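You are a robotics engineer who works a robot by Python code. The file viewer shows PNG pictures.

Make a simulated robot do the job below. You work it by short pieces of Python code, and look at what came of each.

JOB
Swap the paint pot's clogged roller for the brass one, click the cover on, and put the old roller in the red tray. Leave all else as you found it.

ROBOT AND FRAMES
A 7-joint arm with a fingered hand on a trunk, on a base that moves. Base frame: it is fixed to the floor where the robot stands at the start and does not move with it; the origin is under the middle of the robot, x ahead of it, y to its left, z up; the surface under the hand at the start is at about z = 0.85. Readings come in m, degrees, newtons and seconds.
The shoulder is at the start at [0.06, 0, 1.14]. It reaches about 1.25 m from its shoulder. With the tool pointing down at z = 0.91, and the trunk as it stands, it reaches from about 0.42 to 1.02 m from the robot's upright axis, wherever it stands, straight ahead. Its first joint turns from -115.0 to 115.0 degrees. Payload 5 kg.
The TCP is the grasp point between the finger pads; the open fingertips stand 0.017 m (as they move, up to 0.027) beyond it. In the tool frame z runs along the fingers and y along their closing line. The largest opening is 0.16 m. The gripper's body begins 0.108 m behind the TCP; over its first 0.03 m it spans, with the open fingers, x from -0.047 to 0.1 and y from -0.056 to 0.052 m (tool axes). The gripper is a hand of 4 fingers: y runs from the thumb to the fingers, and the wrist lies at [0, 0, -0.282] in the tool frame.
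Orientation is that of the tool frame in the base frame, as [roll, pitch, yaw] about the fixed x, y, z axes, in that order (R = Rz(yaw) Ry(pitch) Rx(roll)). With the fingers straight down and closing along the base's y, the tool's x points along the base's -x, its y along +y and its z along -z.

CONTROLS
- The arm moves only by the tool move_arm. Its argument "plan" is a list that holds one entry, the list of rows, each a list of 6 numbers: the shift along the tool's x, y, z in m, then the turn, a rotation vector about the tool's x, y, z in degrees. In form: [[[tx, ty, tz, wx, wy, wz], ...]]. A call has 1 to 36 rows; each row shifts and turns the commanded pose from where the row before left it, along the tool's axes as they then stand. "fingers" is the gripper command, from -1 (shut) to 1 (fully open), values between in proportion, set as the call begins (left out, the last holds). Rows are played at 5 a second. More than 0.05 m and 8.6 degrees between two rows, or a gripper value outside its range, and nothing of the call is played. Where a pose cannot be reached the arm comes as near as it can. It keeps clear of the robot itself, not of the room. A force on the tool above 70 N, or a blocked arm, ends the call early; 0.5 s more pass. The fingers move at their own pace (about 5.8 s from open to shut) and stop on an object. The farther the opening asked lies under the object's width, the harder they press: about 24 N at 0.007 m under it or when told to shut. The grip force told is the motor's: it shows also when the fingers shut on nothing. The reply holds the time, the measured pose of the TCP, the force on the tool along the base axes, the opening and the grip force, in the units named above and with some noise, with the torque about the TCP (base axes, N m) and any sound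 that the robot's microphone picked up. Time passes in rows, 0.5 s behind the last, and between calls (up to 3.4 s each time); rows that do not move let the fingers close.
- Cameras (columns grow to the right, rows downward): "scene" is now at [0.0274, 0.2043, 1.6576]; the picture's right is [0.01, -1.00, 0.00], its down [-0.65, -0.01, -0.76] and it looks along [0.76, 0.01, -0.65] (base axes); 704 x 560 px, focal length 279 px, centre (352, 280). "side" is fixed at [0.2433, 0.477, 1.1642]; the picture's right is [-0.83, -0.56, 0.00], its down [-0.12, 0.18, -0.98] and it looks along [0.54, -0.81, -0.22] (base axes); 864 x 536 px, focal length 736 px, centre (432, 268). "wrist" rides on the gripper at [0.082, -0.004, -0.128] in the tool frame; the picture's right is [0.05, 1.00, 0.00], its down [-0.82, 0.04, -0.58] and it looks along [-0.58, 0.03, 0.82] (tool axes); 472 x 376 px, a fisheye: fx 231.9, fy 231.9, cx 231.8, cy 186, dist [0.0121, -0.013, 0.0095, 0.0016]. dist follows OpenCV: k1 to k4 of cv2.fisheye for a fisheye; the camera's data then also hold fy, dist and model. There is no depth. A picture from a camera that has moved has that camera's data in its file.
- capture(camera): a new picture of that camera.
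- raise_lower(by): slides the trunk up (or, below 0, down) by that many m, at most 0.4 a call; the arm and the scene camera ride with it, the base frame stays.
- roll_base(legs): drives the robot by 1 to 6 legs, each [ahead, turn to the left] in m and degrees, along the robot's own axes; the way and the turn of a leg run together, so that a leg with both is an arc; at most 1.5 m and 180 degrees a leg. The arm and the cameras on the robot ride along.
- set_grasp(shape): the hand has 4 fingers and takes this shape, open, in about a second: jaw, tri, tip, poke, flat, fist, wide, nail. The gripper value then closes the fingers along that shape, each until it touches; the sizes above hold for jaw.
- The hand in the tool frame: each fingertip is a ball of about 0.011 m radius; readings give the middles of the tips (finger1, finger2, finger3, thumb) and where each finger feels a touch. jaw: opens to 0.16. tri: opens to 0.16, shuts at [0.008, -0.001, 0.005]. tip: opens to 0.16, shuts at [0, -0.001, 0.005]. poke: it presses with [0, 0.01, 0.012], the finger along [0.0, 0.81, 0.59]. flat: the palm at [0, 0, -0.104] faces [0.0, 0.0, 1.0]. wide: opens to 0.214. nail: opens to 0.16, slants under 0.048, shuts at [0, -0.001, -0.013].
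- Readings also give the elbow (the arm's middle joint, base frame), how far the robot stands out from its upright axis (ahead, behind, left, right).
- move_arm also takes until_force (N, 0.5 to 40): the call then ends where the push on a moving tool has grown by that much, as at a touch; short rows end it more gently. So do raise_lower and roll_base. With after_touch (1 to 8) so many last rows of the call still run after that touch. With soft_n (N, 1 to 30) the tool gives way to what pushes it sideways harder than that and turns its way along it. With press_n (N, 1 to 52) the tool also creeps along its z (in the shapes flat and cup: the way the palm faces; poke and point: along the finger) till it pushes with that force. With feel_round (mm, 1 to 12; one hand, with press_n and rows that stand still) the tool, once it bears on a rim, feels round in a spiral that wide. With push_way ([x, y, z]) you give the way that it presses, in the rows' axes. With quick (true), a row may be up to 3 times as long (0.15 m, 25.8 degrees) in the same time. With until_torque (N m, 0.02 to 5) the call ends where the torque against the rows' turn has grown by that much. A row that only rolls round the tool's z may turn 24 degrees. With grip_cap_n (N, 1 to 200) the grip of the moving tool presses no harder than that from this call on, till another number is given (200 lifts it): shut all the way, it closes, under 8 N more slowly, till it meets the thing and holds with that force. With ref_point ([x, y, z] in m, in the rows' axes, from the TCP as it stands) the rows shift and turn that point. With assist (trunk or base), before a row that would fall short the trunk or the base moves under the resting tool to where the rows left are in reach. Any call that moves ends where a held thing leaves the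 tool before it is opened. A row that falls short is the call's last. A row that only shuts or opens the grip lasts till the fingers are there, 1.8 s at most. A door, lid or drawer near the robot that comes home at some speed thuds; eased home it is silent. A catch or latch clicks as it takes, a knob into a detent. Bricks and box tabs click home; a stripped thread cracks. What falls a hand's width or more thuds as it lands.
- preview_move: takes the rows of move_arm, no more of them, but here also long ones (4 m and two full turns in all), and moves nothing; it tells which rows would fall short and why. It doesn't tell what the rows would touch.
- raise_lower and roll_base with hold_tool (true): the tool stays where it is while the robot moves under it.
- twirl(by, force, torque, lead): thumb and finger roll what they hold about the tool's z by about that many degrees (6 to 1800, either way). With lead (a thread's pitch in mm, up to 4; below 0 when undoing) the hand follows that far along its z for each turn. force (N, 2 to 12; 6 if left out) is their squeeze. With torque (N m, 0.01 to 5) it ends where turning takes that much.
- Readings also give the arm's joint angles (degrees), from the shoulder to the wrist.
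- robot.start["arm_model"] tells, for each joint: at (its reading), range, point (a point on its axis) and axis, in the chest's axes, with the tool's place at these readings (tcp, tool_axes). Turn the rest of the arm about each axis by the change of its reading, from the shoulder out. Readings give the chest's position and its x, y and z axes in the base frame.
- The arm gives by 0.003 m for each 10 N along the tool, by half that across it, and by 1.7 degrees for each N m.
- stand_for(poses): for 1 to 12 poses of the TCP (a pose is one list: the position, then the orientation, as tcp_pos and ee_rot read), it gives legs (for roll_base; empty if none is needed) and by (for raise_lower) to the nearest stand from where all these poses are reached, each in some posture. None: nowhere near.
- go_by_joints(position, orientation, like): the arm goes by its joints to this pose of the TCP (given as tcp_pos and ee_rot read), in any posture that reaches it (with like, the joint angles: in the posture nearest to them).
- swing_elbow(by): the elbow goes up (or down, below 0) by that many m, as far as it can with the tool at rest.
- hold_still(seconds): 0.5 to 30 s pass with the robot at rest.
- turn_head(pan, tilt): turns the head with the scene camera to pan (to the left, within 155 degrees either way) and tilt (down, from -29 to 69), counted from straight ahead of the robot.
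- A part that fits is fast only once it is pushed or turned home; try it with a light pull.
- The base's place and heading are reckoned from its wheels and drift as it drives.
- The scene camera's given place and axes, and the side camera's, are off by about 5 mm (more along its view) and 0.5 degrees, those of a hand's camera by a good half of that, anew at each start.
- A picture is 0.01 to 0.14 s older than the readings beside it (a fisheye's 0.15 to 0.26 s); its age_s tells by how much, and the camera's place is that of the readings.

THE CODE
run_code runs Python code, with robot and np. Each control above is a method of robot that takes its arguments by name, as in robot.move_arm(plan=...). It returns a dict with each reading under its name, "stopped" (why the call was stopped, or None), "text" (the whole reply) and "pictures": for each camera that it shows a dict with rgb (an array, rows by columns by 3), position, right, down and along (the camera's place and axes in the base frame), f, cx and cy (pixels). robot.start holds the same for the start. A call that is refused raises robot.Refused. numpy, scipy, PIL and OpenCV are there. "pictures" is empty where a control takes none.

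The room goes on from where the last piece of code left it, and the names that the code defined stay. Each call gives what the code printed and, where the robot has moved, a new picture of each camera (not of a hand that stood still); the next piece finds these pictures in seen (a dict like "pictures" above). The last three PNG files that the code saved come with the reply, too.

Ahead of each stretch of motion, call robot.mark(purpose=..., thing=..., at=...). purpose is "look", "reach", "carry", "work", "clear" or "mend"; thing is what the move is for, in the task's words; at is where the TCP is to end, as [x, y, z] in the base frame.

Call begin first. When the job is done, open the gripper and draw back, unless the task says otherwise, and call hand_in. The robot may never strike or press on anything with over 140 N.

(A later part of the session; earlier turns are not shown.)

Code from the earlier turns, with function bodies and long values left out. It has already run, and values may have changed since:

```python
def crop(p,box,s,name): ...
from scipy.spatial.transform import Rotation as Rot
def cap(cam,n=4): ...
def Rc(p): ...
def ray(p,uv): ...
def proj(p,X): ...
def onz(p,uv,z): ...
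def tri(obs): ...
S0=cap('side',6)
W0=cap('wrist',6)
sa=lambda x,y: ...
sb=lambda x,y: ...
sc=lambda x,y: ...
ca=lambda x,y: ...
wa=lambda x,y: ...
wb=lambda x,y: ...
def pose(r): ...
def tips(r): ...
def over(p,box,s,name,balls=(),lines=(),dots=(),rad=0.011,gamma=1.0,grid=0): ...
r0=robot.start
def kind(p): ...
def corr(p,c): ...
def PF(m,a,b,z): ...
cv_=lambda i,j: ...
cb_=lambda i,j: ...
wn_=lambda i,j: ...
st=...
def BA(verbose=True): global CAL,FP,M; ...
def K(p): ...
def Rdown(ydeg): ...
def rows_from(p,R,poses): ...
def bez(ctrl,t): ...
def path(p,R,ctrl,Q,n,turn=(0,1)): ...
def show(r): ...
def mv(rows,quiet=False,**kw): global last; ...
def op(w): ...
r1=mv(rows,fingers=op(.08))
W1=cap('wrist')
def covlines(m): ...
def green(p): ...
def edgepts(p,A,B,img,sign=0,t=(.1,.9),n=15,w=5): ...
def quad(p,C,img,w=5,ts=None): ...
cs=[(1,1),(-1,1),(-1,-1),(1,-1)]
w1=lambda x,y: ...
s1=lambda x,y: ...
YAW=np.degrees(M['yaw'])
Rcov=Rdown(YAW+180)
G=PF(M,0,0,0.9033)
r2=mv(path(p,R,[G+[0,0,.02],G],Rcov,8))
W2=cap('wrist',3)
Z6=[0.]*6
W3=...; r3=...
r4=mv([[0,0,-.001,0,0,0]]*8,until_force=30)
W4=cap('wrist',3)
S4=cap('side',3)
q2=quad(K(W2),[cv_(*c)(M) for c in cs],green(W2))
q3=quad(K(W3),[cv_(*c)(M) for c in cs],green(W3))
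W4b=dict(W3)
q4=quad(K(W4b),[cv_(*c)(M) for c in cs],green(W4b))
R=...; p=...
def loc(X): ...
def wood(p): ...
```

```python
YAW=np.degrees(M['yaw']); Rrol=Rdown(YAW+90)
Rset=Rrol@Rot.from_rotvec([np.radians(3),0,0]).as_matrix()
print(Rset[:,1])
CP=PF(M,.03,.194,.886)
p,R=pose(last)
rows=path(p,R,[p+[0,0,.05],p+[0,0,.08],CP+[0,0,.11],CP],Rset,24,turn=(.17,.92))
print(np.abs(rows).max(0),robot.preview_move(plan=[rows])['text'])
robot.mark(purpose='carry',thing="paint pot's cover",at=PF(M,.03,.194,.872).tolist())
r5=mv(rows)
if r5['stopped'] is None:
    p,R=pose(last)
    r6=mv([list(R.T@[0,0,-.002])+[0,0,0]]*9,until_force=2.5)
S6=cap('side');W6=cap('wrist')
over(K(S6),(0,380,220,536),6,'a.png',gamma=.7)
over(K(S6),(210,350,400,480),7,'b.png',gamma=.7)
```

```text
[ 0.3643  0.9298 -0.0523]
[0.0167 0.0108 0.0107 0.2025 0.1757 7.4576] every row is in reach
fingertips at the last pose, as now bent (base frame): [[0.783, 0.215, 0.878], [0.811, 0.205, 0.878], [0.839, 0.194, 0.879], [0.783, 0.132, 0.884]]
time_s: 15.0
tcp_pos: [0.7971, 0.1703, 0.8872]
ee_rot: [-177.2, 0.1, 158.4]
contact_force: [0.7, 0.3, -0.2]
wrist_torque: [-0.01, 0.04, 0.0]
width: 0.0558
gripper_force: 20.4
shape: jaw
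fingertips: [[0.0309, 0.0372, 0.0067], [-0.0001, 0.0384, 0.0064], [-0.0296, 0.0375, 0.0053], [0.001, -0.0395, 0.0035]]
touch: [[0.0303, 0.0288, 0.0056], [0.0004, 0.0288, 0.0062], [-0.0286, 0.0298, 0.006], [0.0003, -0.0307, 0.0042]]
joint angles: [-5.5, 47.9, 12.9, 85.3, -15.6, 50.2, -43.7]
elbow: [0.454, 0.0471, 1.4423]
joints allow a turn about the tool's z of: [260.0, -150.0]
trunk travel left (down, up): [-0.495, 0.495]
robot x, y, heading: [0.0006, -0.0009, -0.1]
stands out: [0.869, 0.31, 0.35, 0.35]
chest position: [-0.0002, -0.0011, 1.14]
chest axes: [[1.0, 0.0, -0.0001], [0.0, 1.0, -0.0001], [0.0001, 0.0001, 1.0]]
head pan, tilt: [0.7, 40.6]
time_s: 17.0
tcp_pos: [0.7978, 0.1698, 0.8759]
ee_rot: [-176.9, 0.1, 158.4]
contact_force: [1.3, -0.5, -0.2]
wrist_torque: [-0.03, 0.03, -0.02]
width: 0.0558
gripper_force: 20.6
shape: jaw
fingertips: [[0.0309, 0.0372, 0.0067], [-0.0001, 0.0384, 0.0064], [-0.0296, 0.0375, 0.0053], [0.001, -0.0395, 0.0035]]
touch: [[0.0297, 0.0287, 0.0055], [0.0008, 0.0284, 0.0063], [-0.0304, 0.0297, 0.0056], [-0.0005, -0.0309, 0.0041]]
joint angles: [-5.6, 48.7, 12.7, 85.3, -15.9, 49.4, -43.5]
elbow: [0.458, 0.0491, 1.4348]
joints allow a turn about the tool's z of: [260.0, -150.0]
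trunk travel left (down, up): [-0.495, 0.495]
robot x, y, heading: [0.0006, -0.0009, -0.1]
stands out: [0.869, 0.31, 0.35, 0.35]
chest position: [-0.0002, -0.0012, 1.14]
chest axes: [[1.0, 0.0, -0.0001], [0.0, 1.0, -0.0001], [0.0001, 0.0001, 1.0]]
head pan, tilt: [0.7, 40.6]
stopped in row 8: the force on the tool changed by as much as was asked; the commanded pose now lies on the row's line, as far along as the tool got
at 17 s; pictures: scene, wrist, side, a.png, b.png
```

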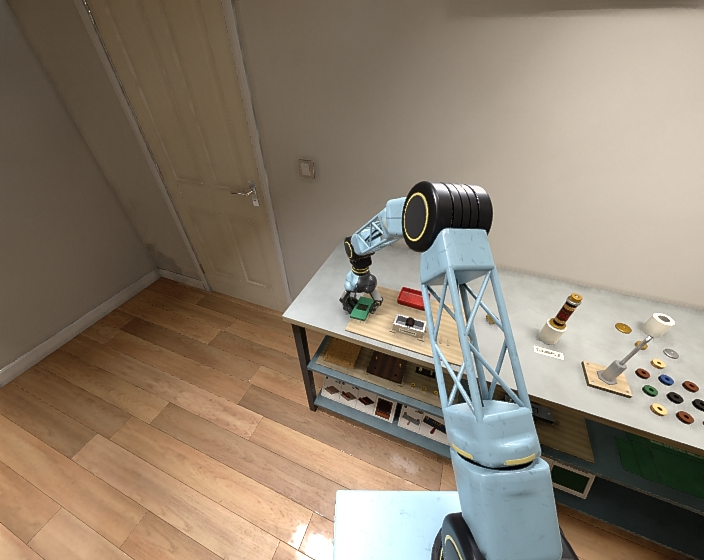

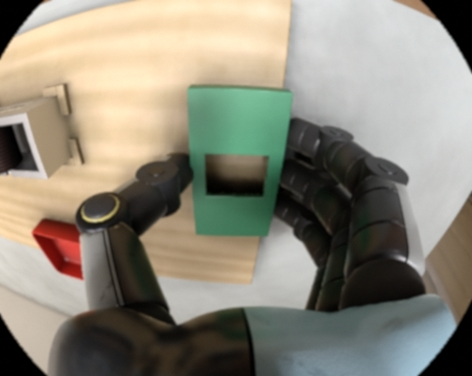

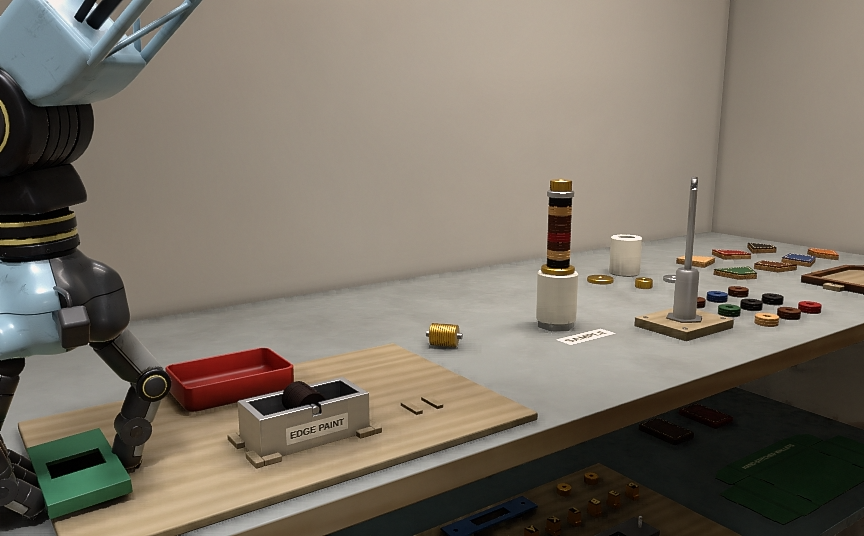

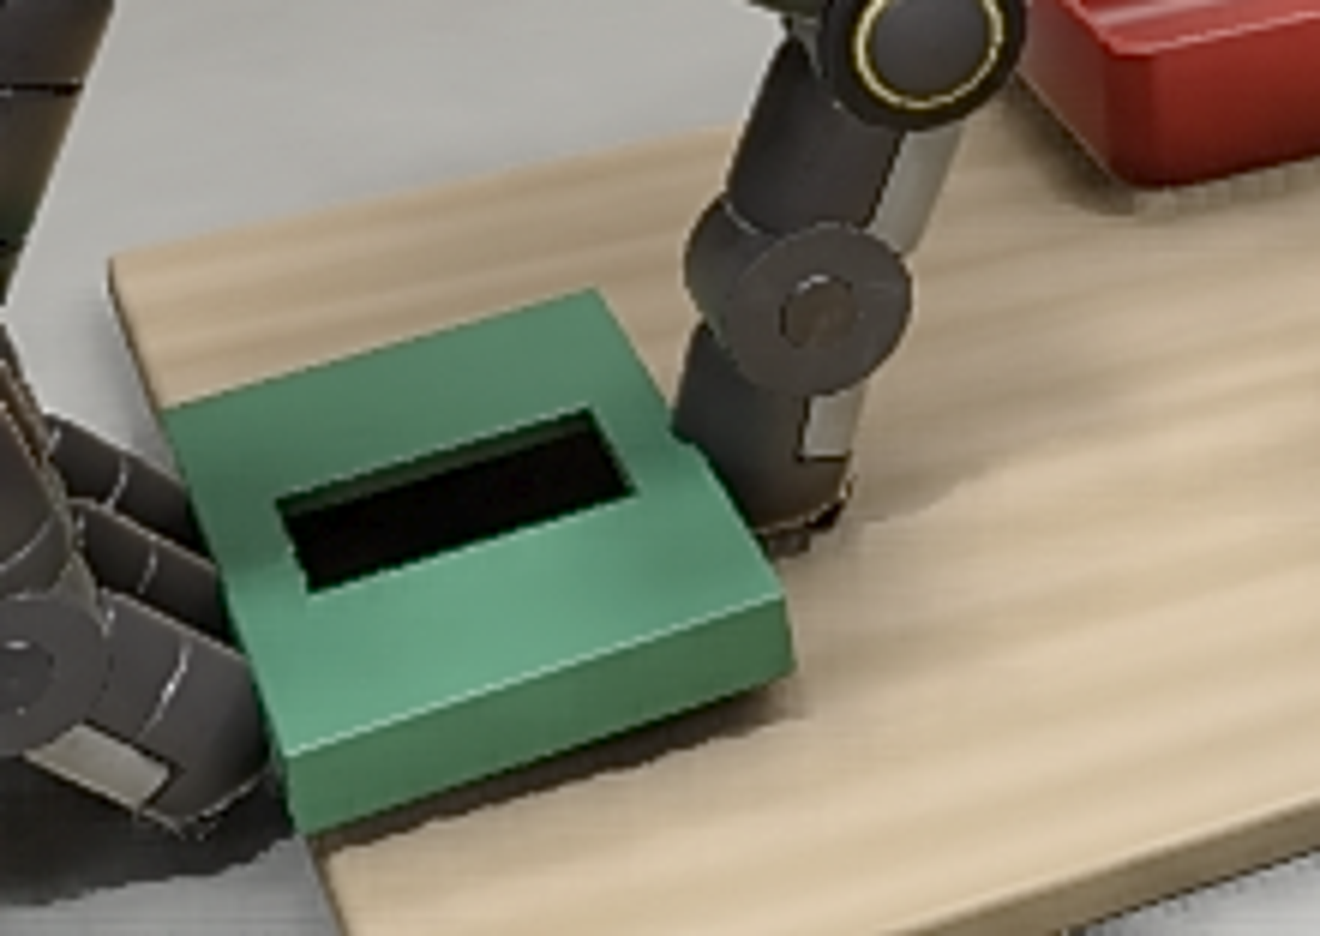

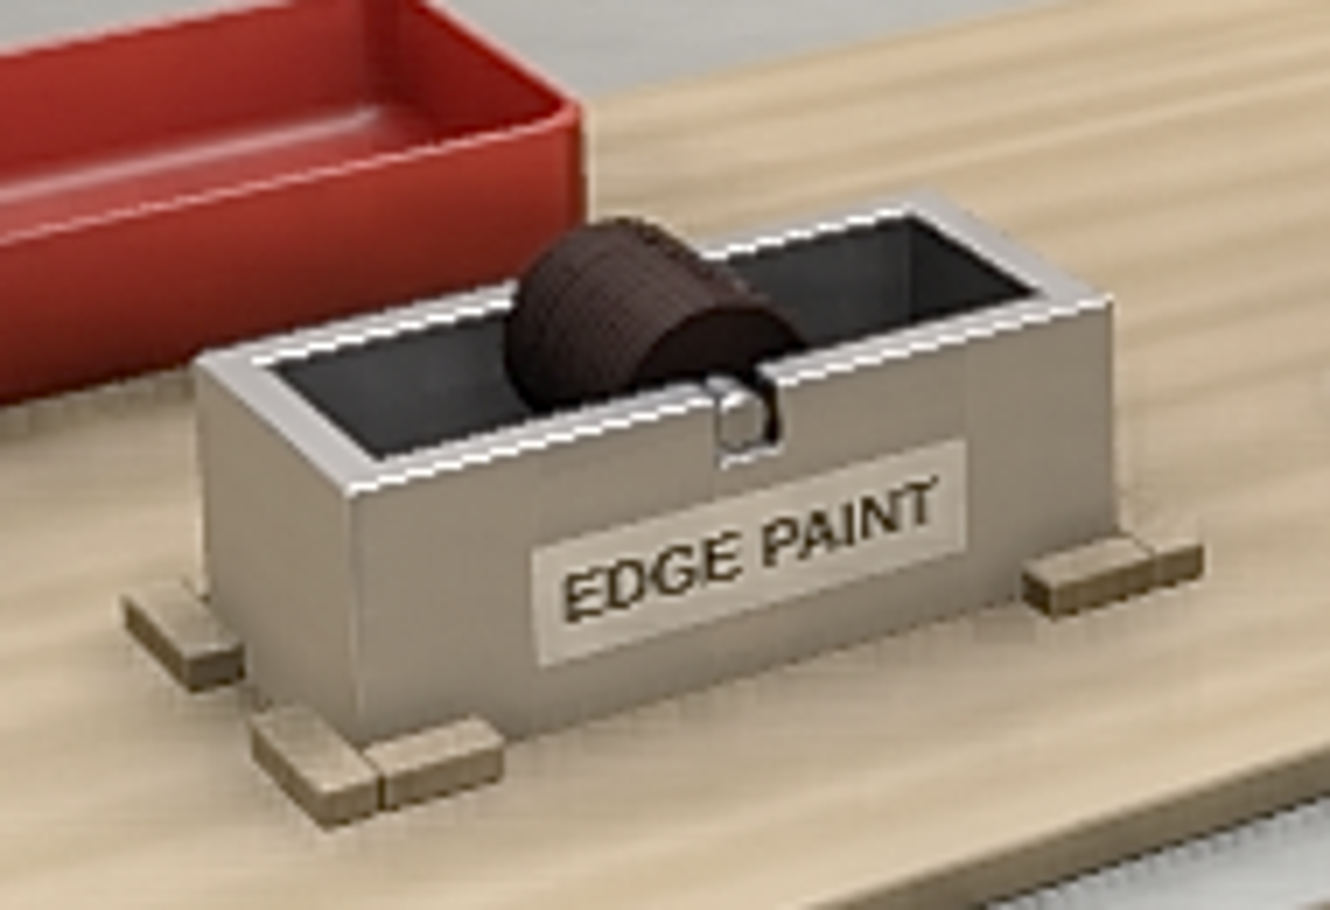

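```python
s6=lambda x,y:(210+x/7,350+y/7)
for z in (.897,.898):
    print(z)
    for n,uv in dict(oFL=(195,358),oNL=(352,497),oNR=(1114,298),oFR=(925,186),iFL=(265,368),iNL=(378,462),iNR=(1040,292),iFR=(910,214),slotL=(717,400),slotR=(780,384)).items():
        print(n,loc(onz(K(S6),s6(*uv),z)))
def ona(p,uv,a):
    o,d=ray(p,uv); n=np.array([np.cos(M['yaw']),np.sin(M['yaw']),0]); return o+d*((PF(M,a,0,0)-o)@n)/(d@n)
for n,uv in dict(pin=(742,422),slotbl=(720,466),slotbr=(782,448)).items(): print(n,loc(ona(K(S6),s6(*uv),-.024)))
UP=PF(M,.02,.15,.975)
robot.mark(purpose='clear',thing="paint pot's cover",at=UP.tolist())
r7=mv([Z6]*3,fingers=op(.078))
W7=cap('wrist');S7=cap('side')
over(K(S7),(0,380,220,536),6,'a.png',gamma=.7)
```

```text
0.897
oFL [0.0258 0.0551 0.897 ]
oNL [-0.0281  0.0551  0.897 ]
oNR [-0.0252 -0.0556  0.897 ]
oFR [ 0.0274 -0.0547  0.897 ]
iFL [0.0172 0.0488 0.897 ]
iNL [-0.0199  0.0483  0.897 ]
iNR [-0.0176 -0.0484  0.897 ]
iFR [ 0.0187 -0.0477  0.897 ]
slotL [-0.0263  0.0045  0.897 ]
slotR [-0.0262 -0.0046  0.897 ]
0.898
oFL [0.0234 0.056  0.898 ]
oNL [-0.0302  0.056   0.898 ]
oNR [-0.0274 -0.0544  0.898 ]
oFR [ 0.0251 -0.0535  0.898 ]
iFL [0.0149 0.0496 0.898 ]
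iNL [-0.0221  0.0492  0.898 ]
iNR [-0.0198 -0.0472  0.898 ]
iFR [ 0.0164 -0.0465  0.898 ]
slotL [-0.0284  0.0055  0.898 ]
slotR [-0.0283 -0.0036  0.898 ]
pin [-0.024  -0.0001  0.892 ]
slotbl [-0.024   0.0033  0.8867]
slotbr [-0.024  -0.0057  0.887 ]
time_s: 18.7
tcp_pos: [0.7978, 0.1699, 0.8757]
ee_rot: [-177.2, 0.1, 158.5]
contact_force: [0.1, -0.3, -0.9]
mean force: [0.14, -0.01, 0.28]
wrist_torque: [-0.03, -0.02, -0.02]
width: 0.0768
gripper_force: 0.0
shape: jaw
fingertips: [[0.0304, 0.0495, 0.0063], [-0.0009, 0.0488, 0.0061], [-0.0301, 0.0485, 0.0064], [0.0004, -0.0517, 0.0043]]
joint angles: [-5.6, 48.7, 12.7, 85.4, -15.8, 49.3, -43.6]
elbow: [0.458, 0.0491, 1.4348]
joints allow a turn about the tool's z of: [260.0, -150.0]
trunk travel left (down, up): [-0.495, 0.495]
robot x, y, heading: [0.0006, -0.0009, -0.1]
stands out: [0.871, 0.31, 0.35, 0.35]
chest position: [-0.0002, -0.0011, 1.14]
chest axes: [[1.0, 0.0, -0.0001], [0.0, 1.0, -0.0001], [0.0001, 0.0001, 1.0]]
head pan, tilt: [0.7, 40.6]
at 19 s; pictures: scene, wrist, side, a.png
```

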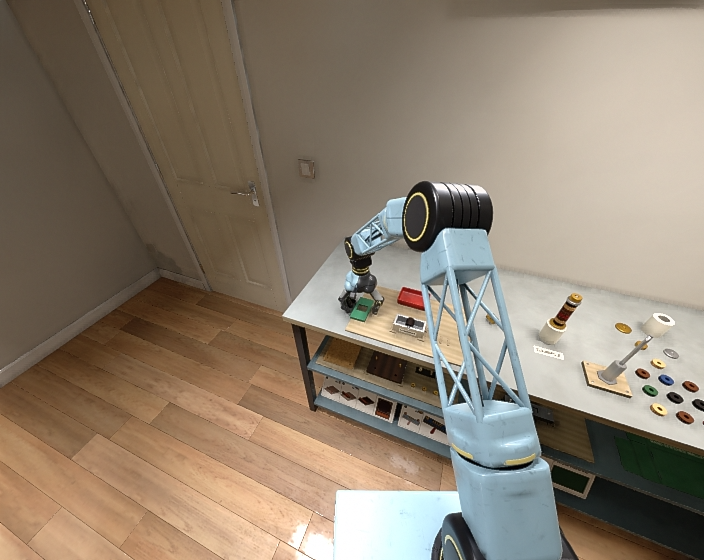

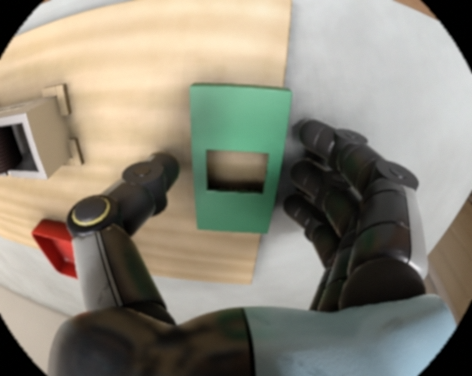

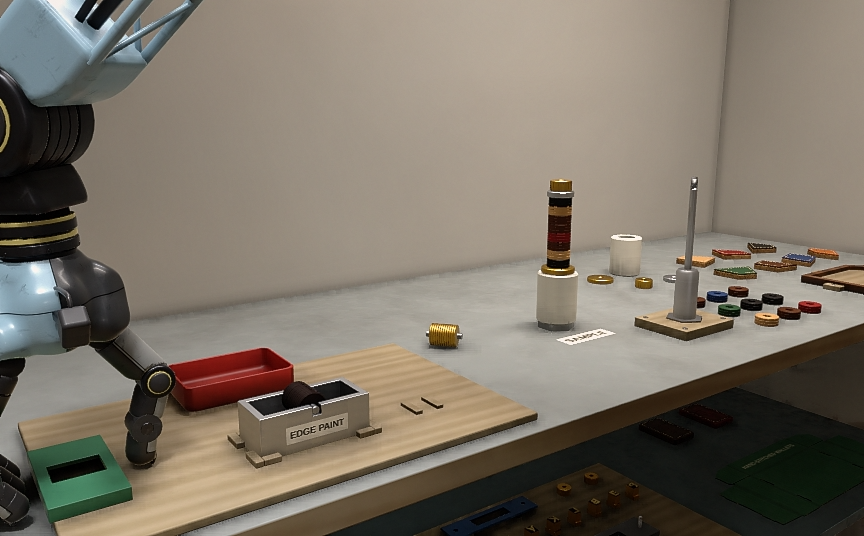

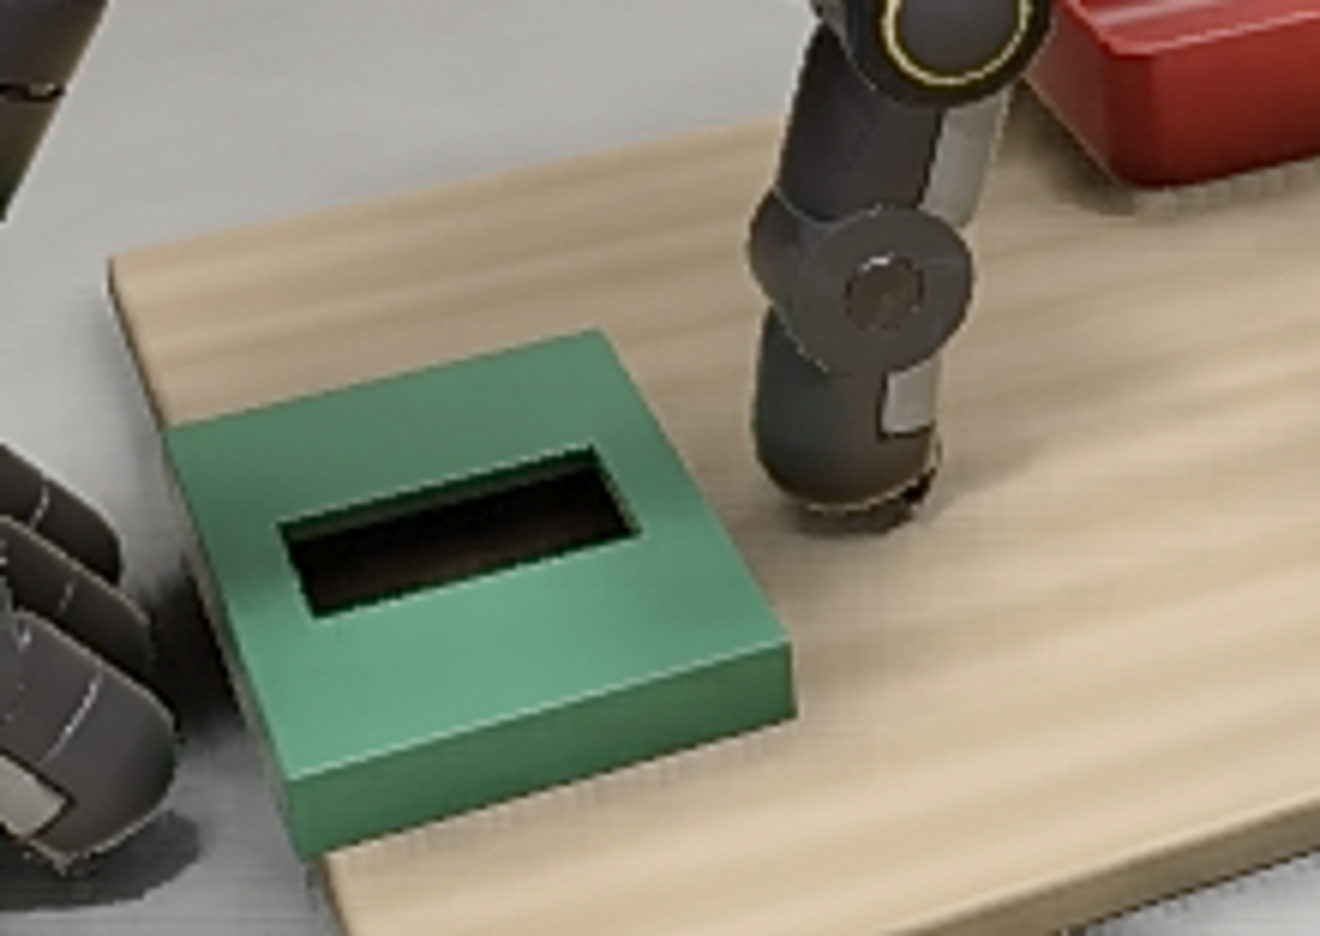

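```python
p,R=pose(last)
UP=PF(M,.02,.15,.965)
robot.mark(purpose='clear',thing="paint pot's cover",at=UP.tolist())
r8=mv(path(p,R,[p+[0,0,.07],UP],Rrol,9,turn=(.2,1)),fingers=op(.11),quiet=True)
W8=cap('wrist')
PRE=PF(M,0,0,.95)
robot.mark(purpose='reach',thing='clogged roller',at=PF(M,0,0,.898).tolist())
last=robot.set_grasp(shape='tip'); show(last)
p,R=pose(last)
r9=mv(path(p,R,[PF(M,.005,.04,.995),PRE+[0,0,.03],PRE],Rrol,20),fingers=op(.042))
W9=cap('wrist');S9=cap('side')
def rect(a,b,z,m=None):
    m=m or M; return [(PF(m,cs[i][0]*a,cs[i][1]*b,z),PF(m,cs[(i+1)%4][0]*a,cs[(i+1)%4][1]*b,z)) for i in range(4)]
def potlines(): return rect(.0265,.055,.897)+rect(.0185,.048,.897)+rect(.0265,.0045,.897)
over(K(W9),(120,70,350,230),6,'a.png',lines=potlines(),balls=tips(r9))
over(K(S9),(130,230,430,490),4,'b.png',lines=potlines(),balls=tips(r9),gamma=.7)
```

```text
time_s: 21.7
tcp_pos: [0.7739, 0.1331, 0.9638]
ee_rot: [-179.6, 0.1, 158.3]
contact_force: [0.0, 0.1, 0.1]
wrist_torque: [0.0, 0.01, 0.01]
width: 0.1595
gripper_force: 0.1
shape: tip
fingertips: [[0.0297, 0.118, -0.0077], [-0.0002, 0.0899, 0.0058], [-0.0303, 0.1218, -0.0121], [0.0002, -0.0895, 0.0051]]
joint angles: [-0.1, 39.1, 15.3, 91.3, -12.9, 51.4, -48.2]
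elbow: [0.4057, 0.0127, 1.5007]
trunk travel left (down, up): [-0.495, 0.495]
robot x, y, heading: [0.0006, -0.0009, -0.1]
stands out: [0.861, 0.31, 0.35, 0.35]
chest position: [-0.0002, -0.0012, 1.14]
chest axes: [[1.0, 0.0, -0.0001], [0.0, 1.0, -0.0001], [0.0001, 0.0001, 1.0]]
head pan, tilt: [0.7, 40.6]
time_s: 26.0
tcp_pos: [0.7, 0.0006, 0.9498]
ee_rot: [179.9, 0.1, 159.1]
contact_force: [0.1, -0.9, -0.2]
wrist_torque: [-0.03, 0.03, 0.03]
width: 0.0411
gripper_force: 0.2
shape: tip
fingertips: [[0.029, 0.1254, -0.0146], [-0.0009, 0.0311, 0.006], [-0.0298, 0.1239, -0.015], [-0.0002, -0.0326, 0.0041]]
joint angles: [12.1, 32.3, 15.4, 106.2, -11.8, 42.9, -59.2]
elbow: [0.3584, -0.0504, 1.5377]
joints allow a turn about the tool's z of: [290.0, -150.0]
trunk travel left (down, up): [-0.495, 0.495]
robot x, y, heading: [0.0006, -0.0009, -0.1]
stands out: [0.788, 0.31, 0.35, 0.35]
chest position: [-0.0003, -0.0012, 1.14]
chest axes: [[1.0, 0.0, 0.0], [0.0, 1.0, -0.0001], [0.0, 0.0001, 1.0]]
head pan, tilt: [0.7, 40.6]
at 26 s; pictures: scene, wrist, side, a.png, b.png
```

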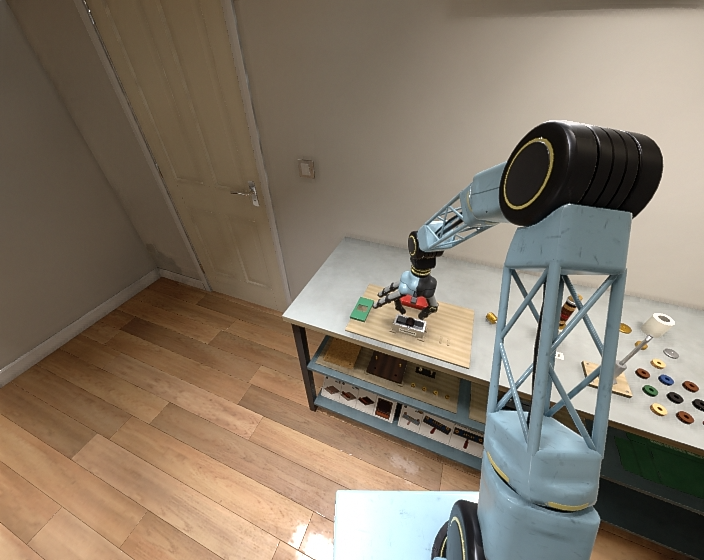

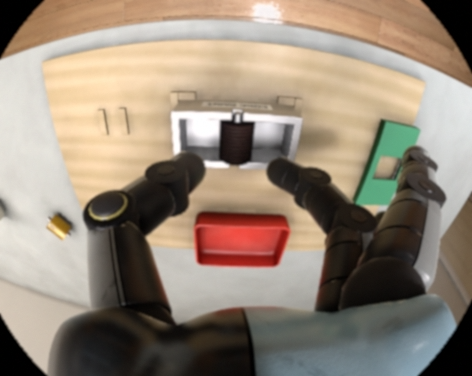

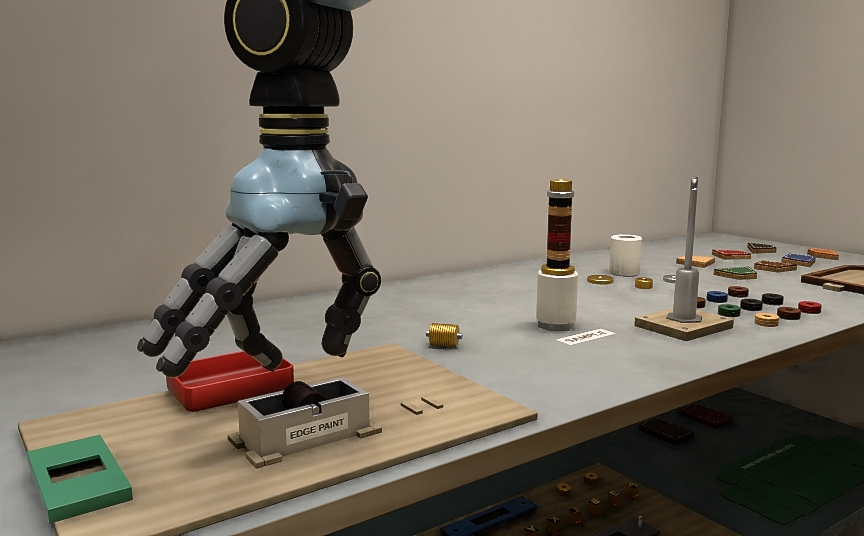

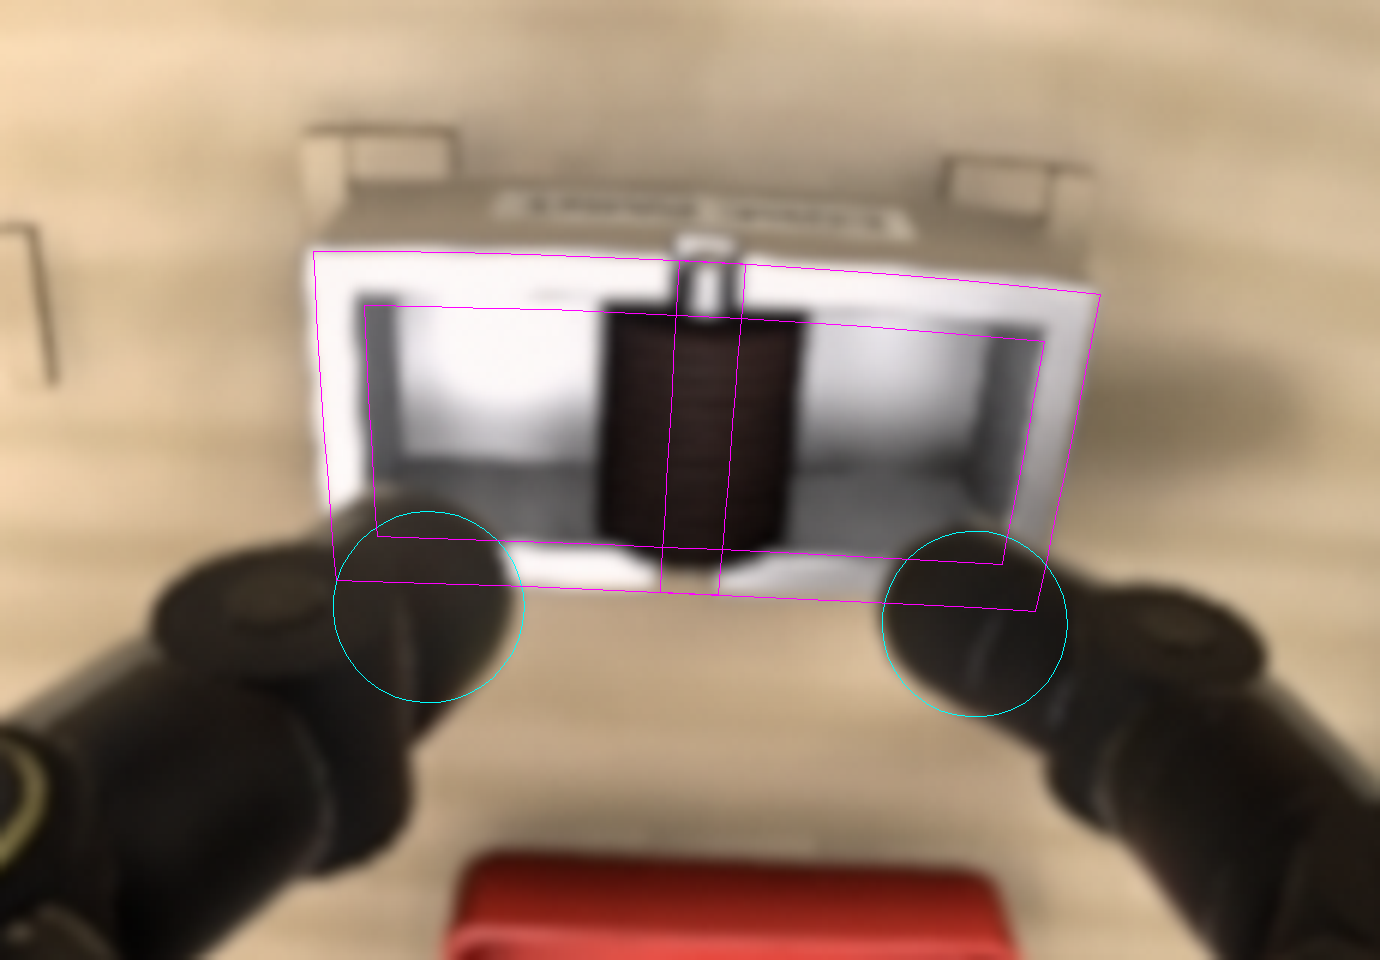

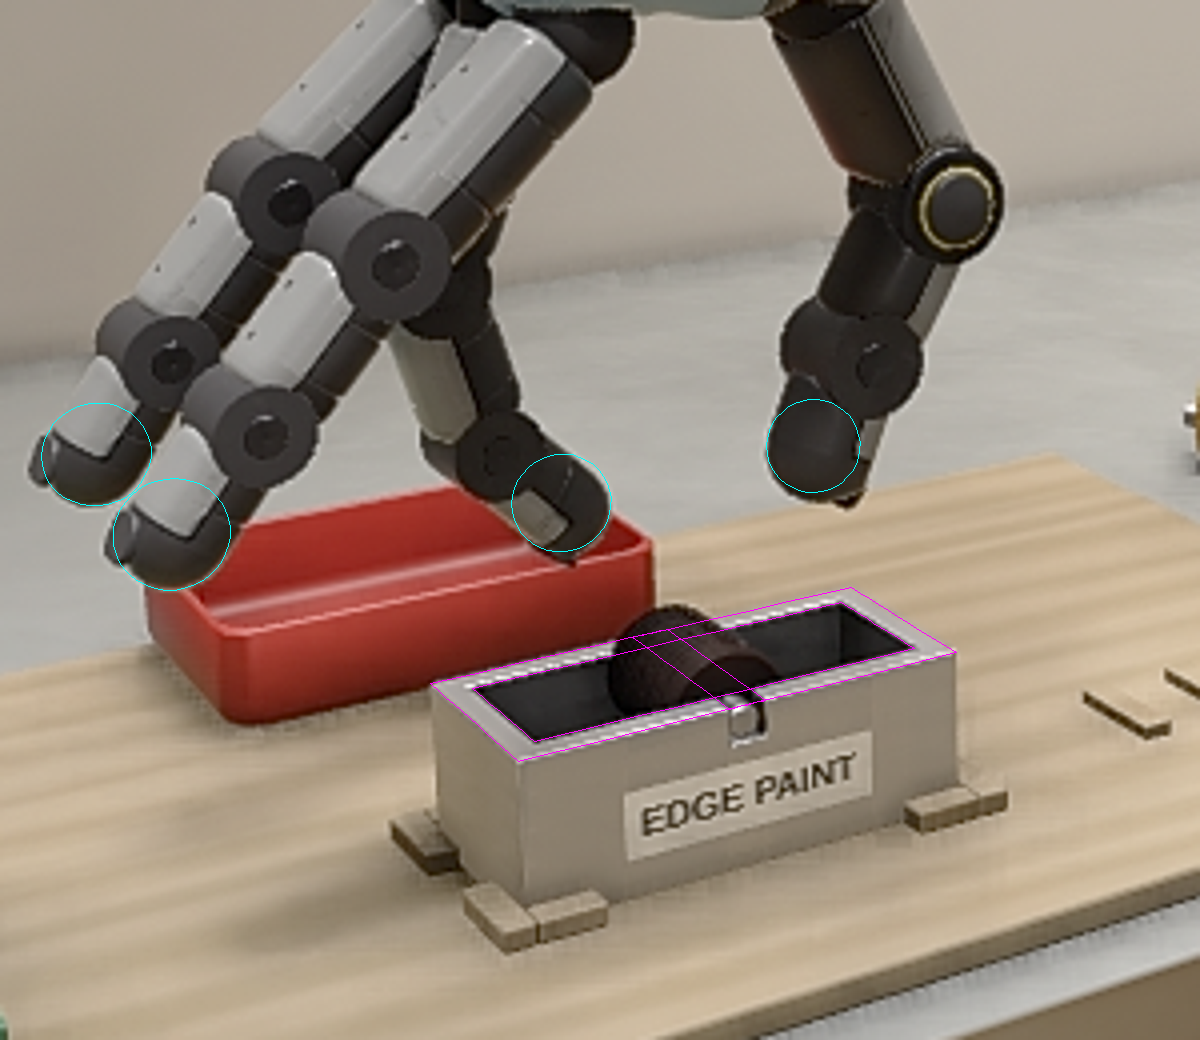

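```python
s9=lambda x,y:(130+x/4,230+y/4); w9=lambda x,y:(120+x/6,70+y/6)
print('DIP',loc(ona(K(S9),s9(503,455),-.0125)),'thumb IP',loc(ona(K(S9),s9(877,364),-.014)),loc(tips(r9)))
for uv in [(603,350),(600,500),(803,360),(790,500),(708,290)]: print(loc(onz(K(W9),w9(*uv),.891)))
def cyl(c,ax,r,hl,n=24):
    ax=ax/np.linalg.norm(ax); u=np.cross(ax,[0,0,1.]); u/=np.linalg.norm(u); v=np.cross(u,ax); L=[]
    t=np.linspace(0,2*np.pi,n+1)
    for s in (-1,1):
        Q=c+s*hl*ax+r*(np.cos(t)[:,None]*u+np.sin(t)[:,None]*v); L+=[(Q[i],Q[i+1]) for i in range(n)]
    return L
def roller(c,ax,r=.015,hl=.017,pr=.0035,pl=.025): return cyl(c,ax,r,hl)+cyl(c,ax,pr,pl,12)
A_=PF(M,1,0,0)-PF(M,0,0,0); B_=PF(M,0,1,0)-PF(M,0,0,0)
over(K(S9),(270,370,340,425),16,'a.png',lines=roller(PF(M,0,0,.8915),A_),gamma=.6)
BC=FP['brass'].copy(); ba=np.radians(29); BAX=np.array([np.cos(ba),np.sin(ba),0])
over(K(S9),(410,310,480,360),16,'b.png',lines=roller(BC,BAX))
over(K(W9),(20,90,160,250),7,'c.png',lines=roller(BC,BAX))
```

```text
DIP [-0.0125  0.0497  0.9621] thumb IP [-0.014  -0.042   0.9678] [[-0.0302  0.1255  0.9646]
 [ 0.0006  0.0315  0.9439]
 [ 0.0286  0.1245  0.9651]
 [ 0.0004 -0.0322  0.9456]]
[-0.0105 -0.0146  0.891 ]
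[ 0.0141 -0.0144  0.891 ]
[-0.0105  0.0144  0.891 ]
[0.0126 0.0146 0.891 ]
[-0.0204 -0.0001  0.891 ]
at 26 s; pictures: a.png, b.png, c.png
```

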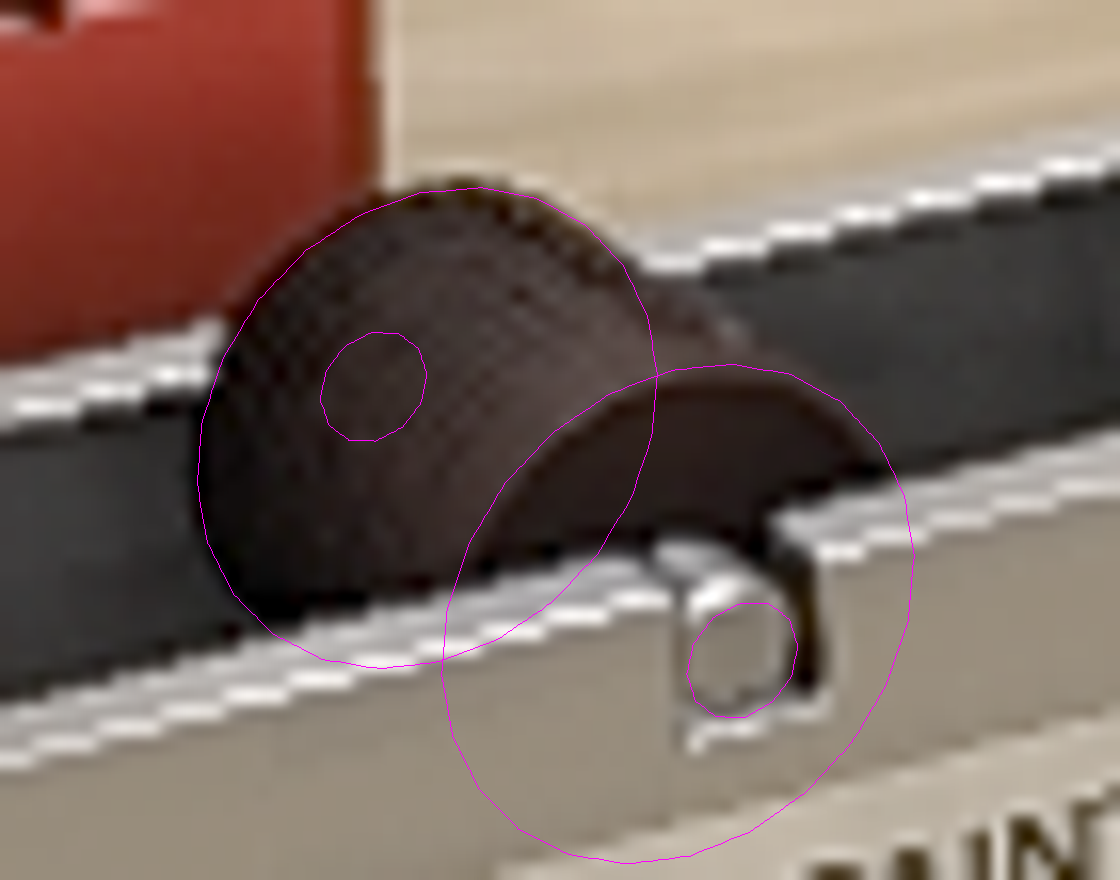

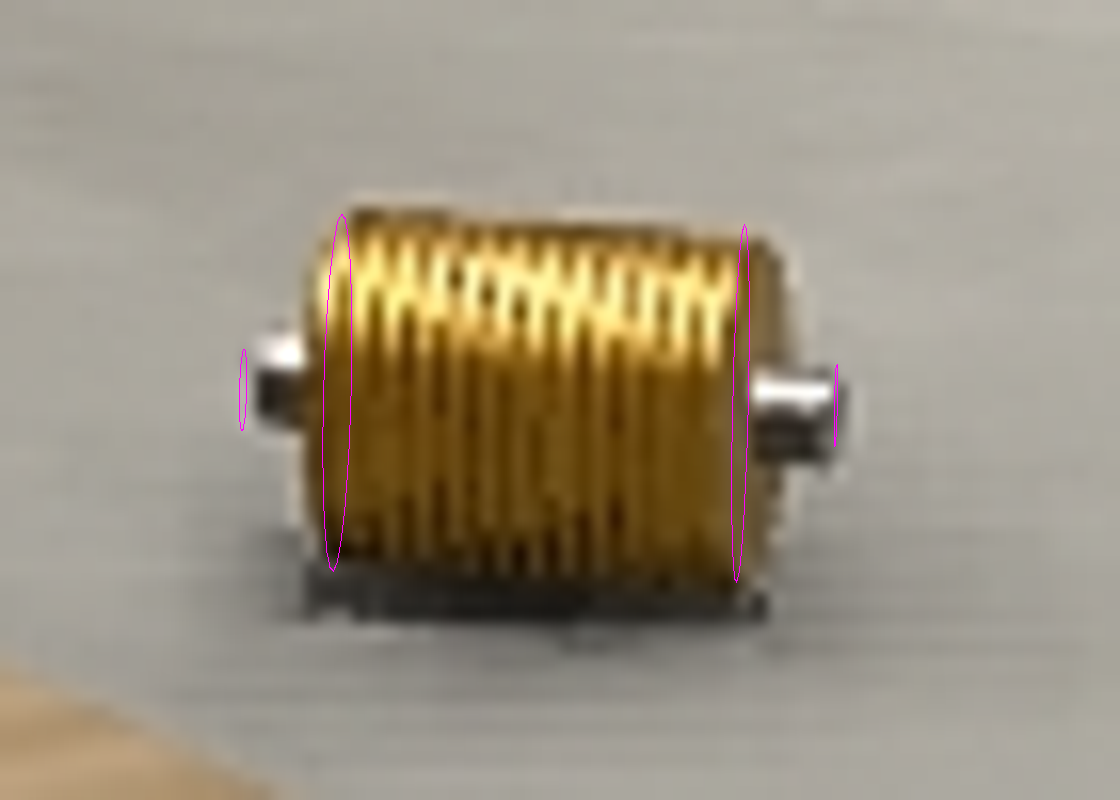

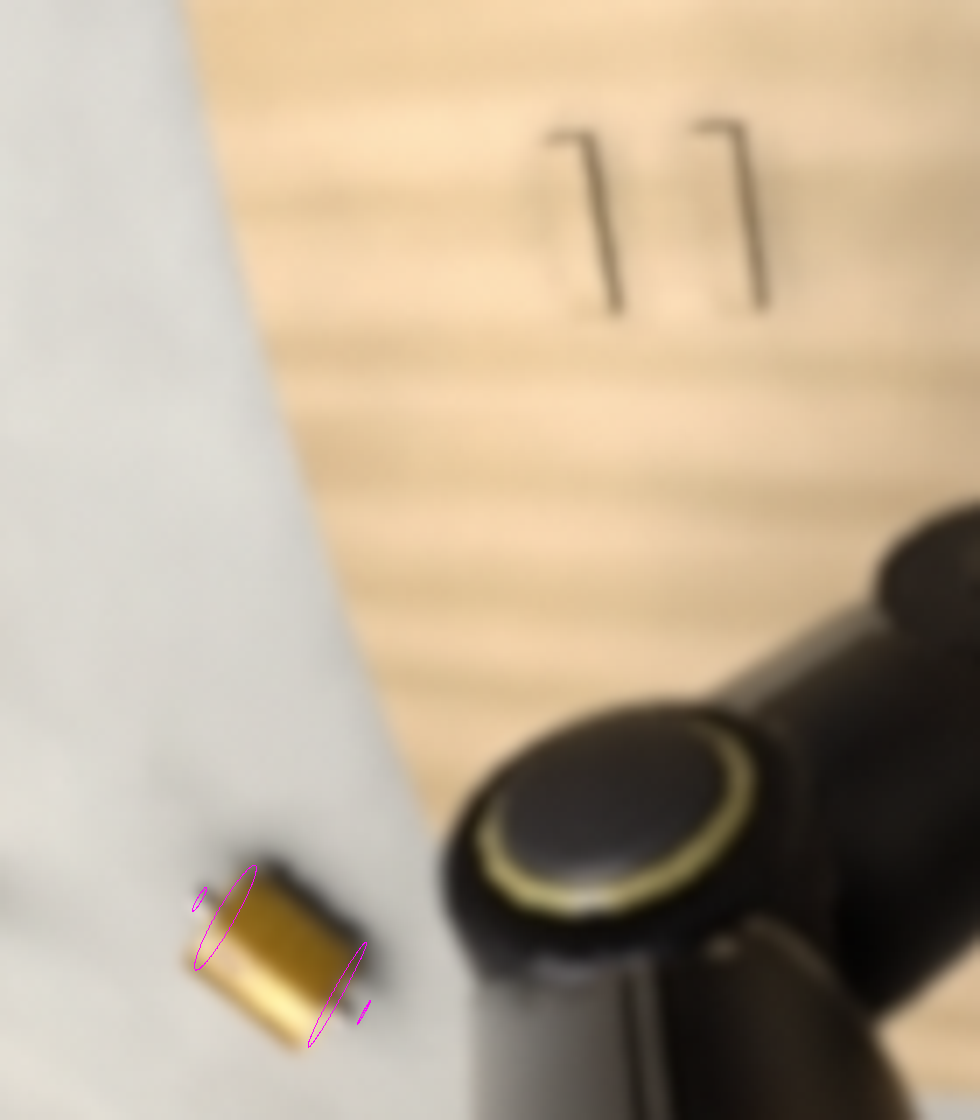

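```python
offs=[];Rs=[]
for W,r in ((W0,r0),(W1,r1),(W2,r2),(W3,r3),(W4,r4),(W6,r6),(W7,r7),(W8,r8),(W9,r9)):
    p,R=pose(r); offs.append(R.T@(W['position']-p)); Rs.append(R.T@Rc(W)); print(W['position'],p,offs[-1],np.degrees(Rot.from_matrix(Rs[0].T@Rs[-1]).as_rotvec()))
for i in range(3): print(robot.capture(camera='wrist')['pictures']['wrist']['position'])
print(seen['wrist']['position'] if 'wrist' in seen else None)
w9c=lambda x,y:(20+x/7,90+y/7)
for uv in [(545,140),(585,135),(617,315),(695,130),(735,125),(760,310)]: print(loc(onz(K(W9),w9c(*uv),.8605)))
for uv in [(166,820),(295,897),(343,884),(330,776),(462,850),(507,836)]: print(loc(onz(K(S0),sb(*uv),.8605)))
```

```text
[ 0.5382 -0.1591  1.1893] [ 0.6191 -0.1547  1.0625] [ 0.0809 -0.0044 -0.1268] [-0. -0. -0.]
[ 0.6731 -0.0774  1.0841] [ 0.6991 -0.0002  0.9571] [ 0.0812 -0.0027 -0.1271] [ 0.0563 -0.1437  0.0391]
[ 0.6729 -0.0771  1.0302] [ 0.7003 -0.0003  0.9023] [ 0.0817 -0.0024 -0.1278] [-0.093  -0.1394  0.0391]
[ 0.6733 -0.0774  1.0299] [ 0.7006 -0.0005  0.902 ] [ 0.0818 -0.0025 -0.1278] [-0.106  -0.1036  0.0576]
[ 0.6733 -0.0773  1.0385] [ 0.6996 -0.0002  0.9103] [ 0.0816 -0.0035 -0.1281] [-0.0633 -0.1391  0.0259]
[0.7228 0.2032 1.0017] [0.7978 0.1698 0.8759] [ 0.0818 -0.0034 -0.1259] [0.009  0.0745 0.0719]
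[0.7228 0.203  1.0015] [0.7978 0.1699 0.8757] [ 0.0817 -0.0028 -0.126 ] [ 0.0242 -0.16    0.0324]
[0.6947 0.1614 1.0921] [0.7736 0.133  0.9643] [ 0.0831 -0.0033 -0.1282] [-0.0788 -0.1222 -0.0508]
[0.6207 0.0248 1.0779] [0.7    0.0006 0.9498] [ 0.0825 -0.0055 -0.1283] [-0.0651 -0.0271  0.0963]
[0.6207 0.0248 1.0779]
[0.6207 0.0248 1.0779]
[0.6207 0.0248 1.0779]
[0.6207 0.0248 1.0779]
[-0.0204 -0.1486  0.8605]
[-0.0207 -0.1411  0.8605]
[ 0.0094 -0.141   0.8605]
[-0.0204 -0.1218  0.8605]
[-0.0208 -0.115   0.8605]
[ 0.0092 -0.1151  0.8605]
[ 0.011  -0.1143  0.8605]
[-0.0195 -0.1143  0.8605]
[-0.0195 -0.1217  0.8605]
[ 0.0112 -0.1405  0.8605]
[-0.0193 -0.1406  0.8605]
[-0.0189 -0.1481  0.8605]
at 26 s; pictures: none, as the robot has not moved
```

```python
def tilt(R,d): return R@Rot.from_rotvec([np.radians(d),0,0]).as_matrix()
Rin=tilt(Rrol,-3)
OFF=np.array([-.0005,-.001,.006])
RC=PF(M,0,0,.8915)
G2=RC-Rin@OFF
robot.mark(purpose='reach',thing='clogged roller',at=G2.tolist())
p,R=pose(last)
r10=mv(path(p,R,[G2+[0,0,.035],G2+[0,0,.02],G2],Rin,14,turn=(0,.5)),fingers=op(.037),until_force=4)
print(G2,loc(tips(r10)))
W10=cap('wrist');S10=cap('side')
over(K(W10),(120,90,350,250),6,'a.png',lines=potlines(),balls=tips(r10))
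over(K(S10),(210,320,400,480),6,'b.png',gamma=.6)
```

```text
time_s: 29.4
tcp_pos: [0.7004, 0.0006, 0.8976]
ee_rot: [177.0, 0.1, 158.5]
contact_force: [-0.1, -0.9, 2.1]
wrist_torque: [0.07, -0.03, 0.0]
width: 0.0377
gripper_force: 0.1
shape: tip
fingertips: [[0.0306, 0.1244, -0.0152], [0.0001, 0.0294, 0.0062], [-0.0304, 0.1244, -0.0151], [0.0001, -0.031, 0.0035]]
touch: [-, [-0.0001, 0.0473, 0.0012], -, [0.0007, -0.0485, -0.0043]]
joint angles: [13.6, 36.3, 15.9, 107.9, -11.0, 36.3, -60.4]
elbow: [0.3827, -0.066, 1.5168]
joints allow a turn about the tool's z of: [290.0, -150.0]
trunk travel left (down, up): [-0.495, 0.495]
robot x, y, heading: [0.0006, -0.0009, -0.1]
stands out: [0.789, 0.31, 0.35, 0.35]
chest position: [-0.0003, -0.0013, 1.14]
chest axes: [[1.0, 0.0, 0.0], [0.0, 1.0, 0.0], [0.0, 0.0, 1.0]]
head pan, tilt: [0.7, 40.6]
[0.6997 0.0011 0.8975] [[-0.0301  0.124   0.9192]
 [ 0.0003  0.0302  0.8929]
 [ 0.0309  0.1239  0.9192]
 [ 0.0002 -0.0303  0.8925]]
at 29 s; pictures: scene, wrist, side, a.png, b.png
```

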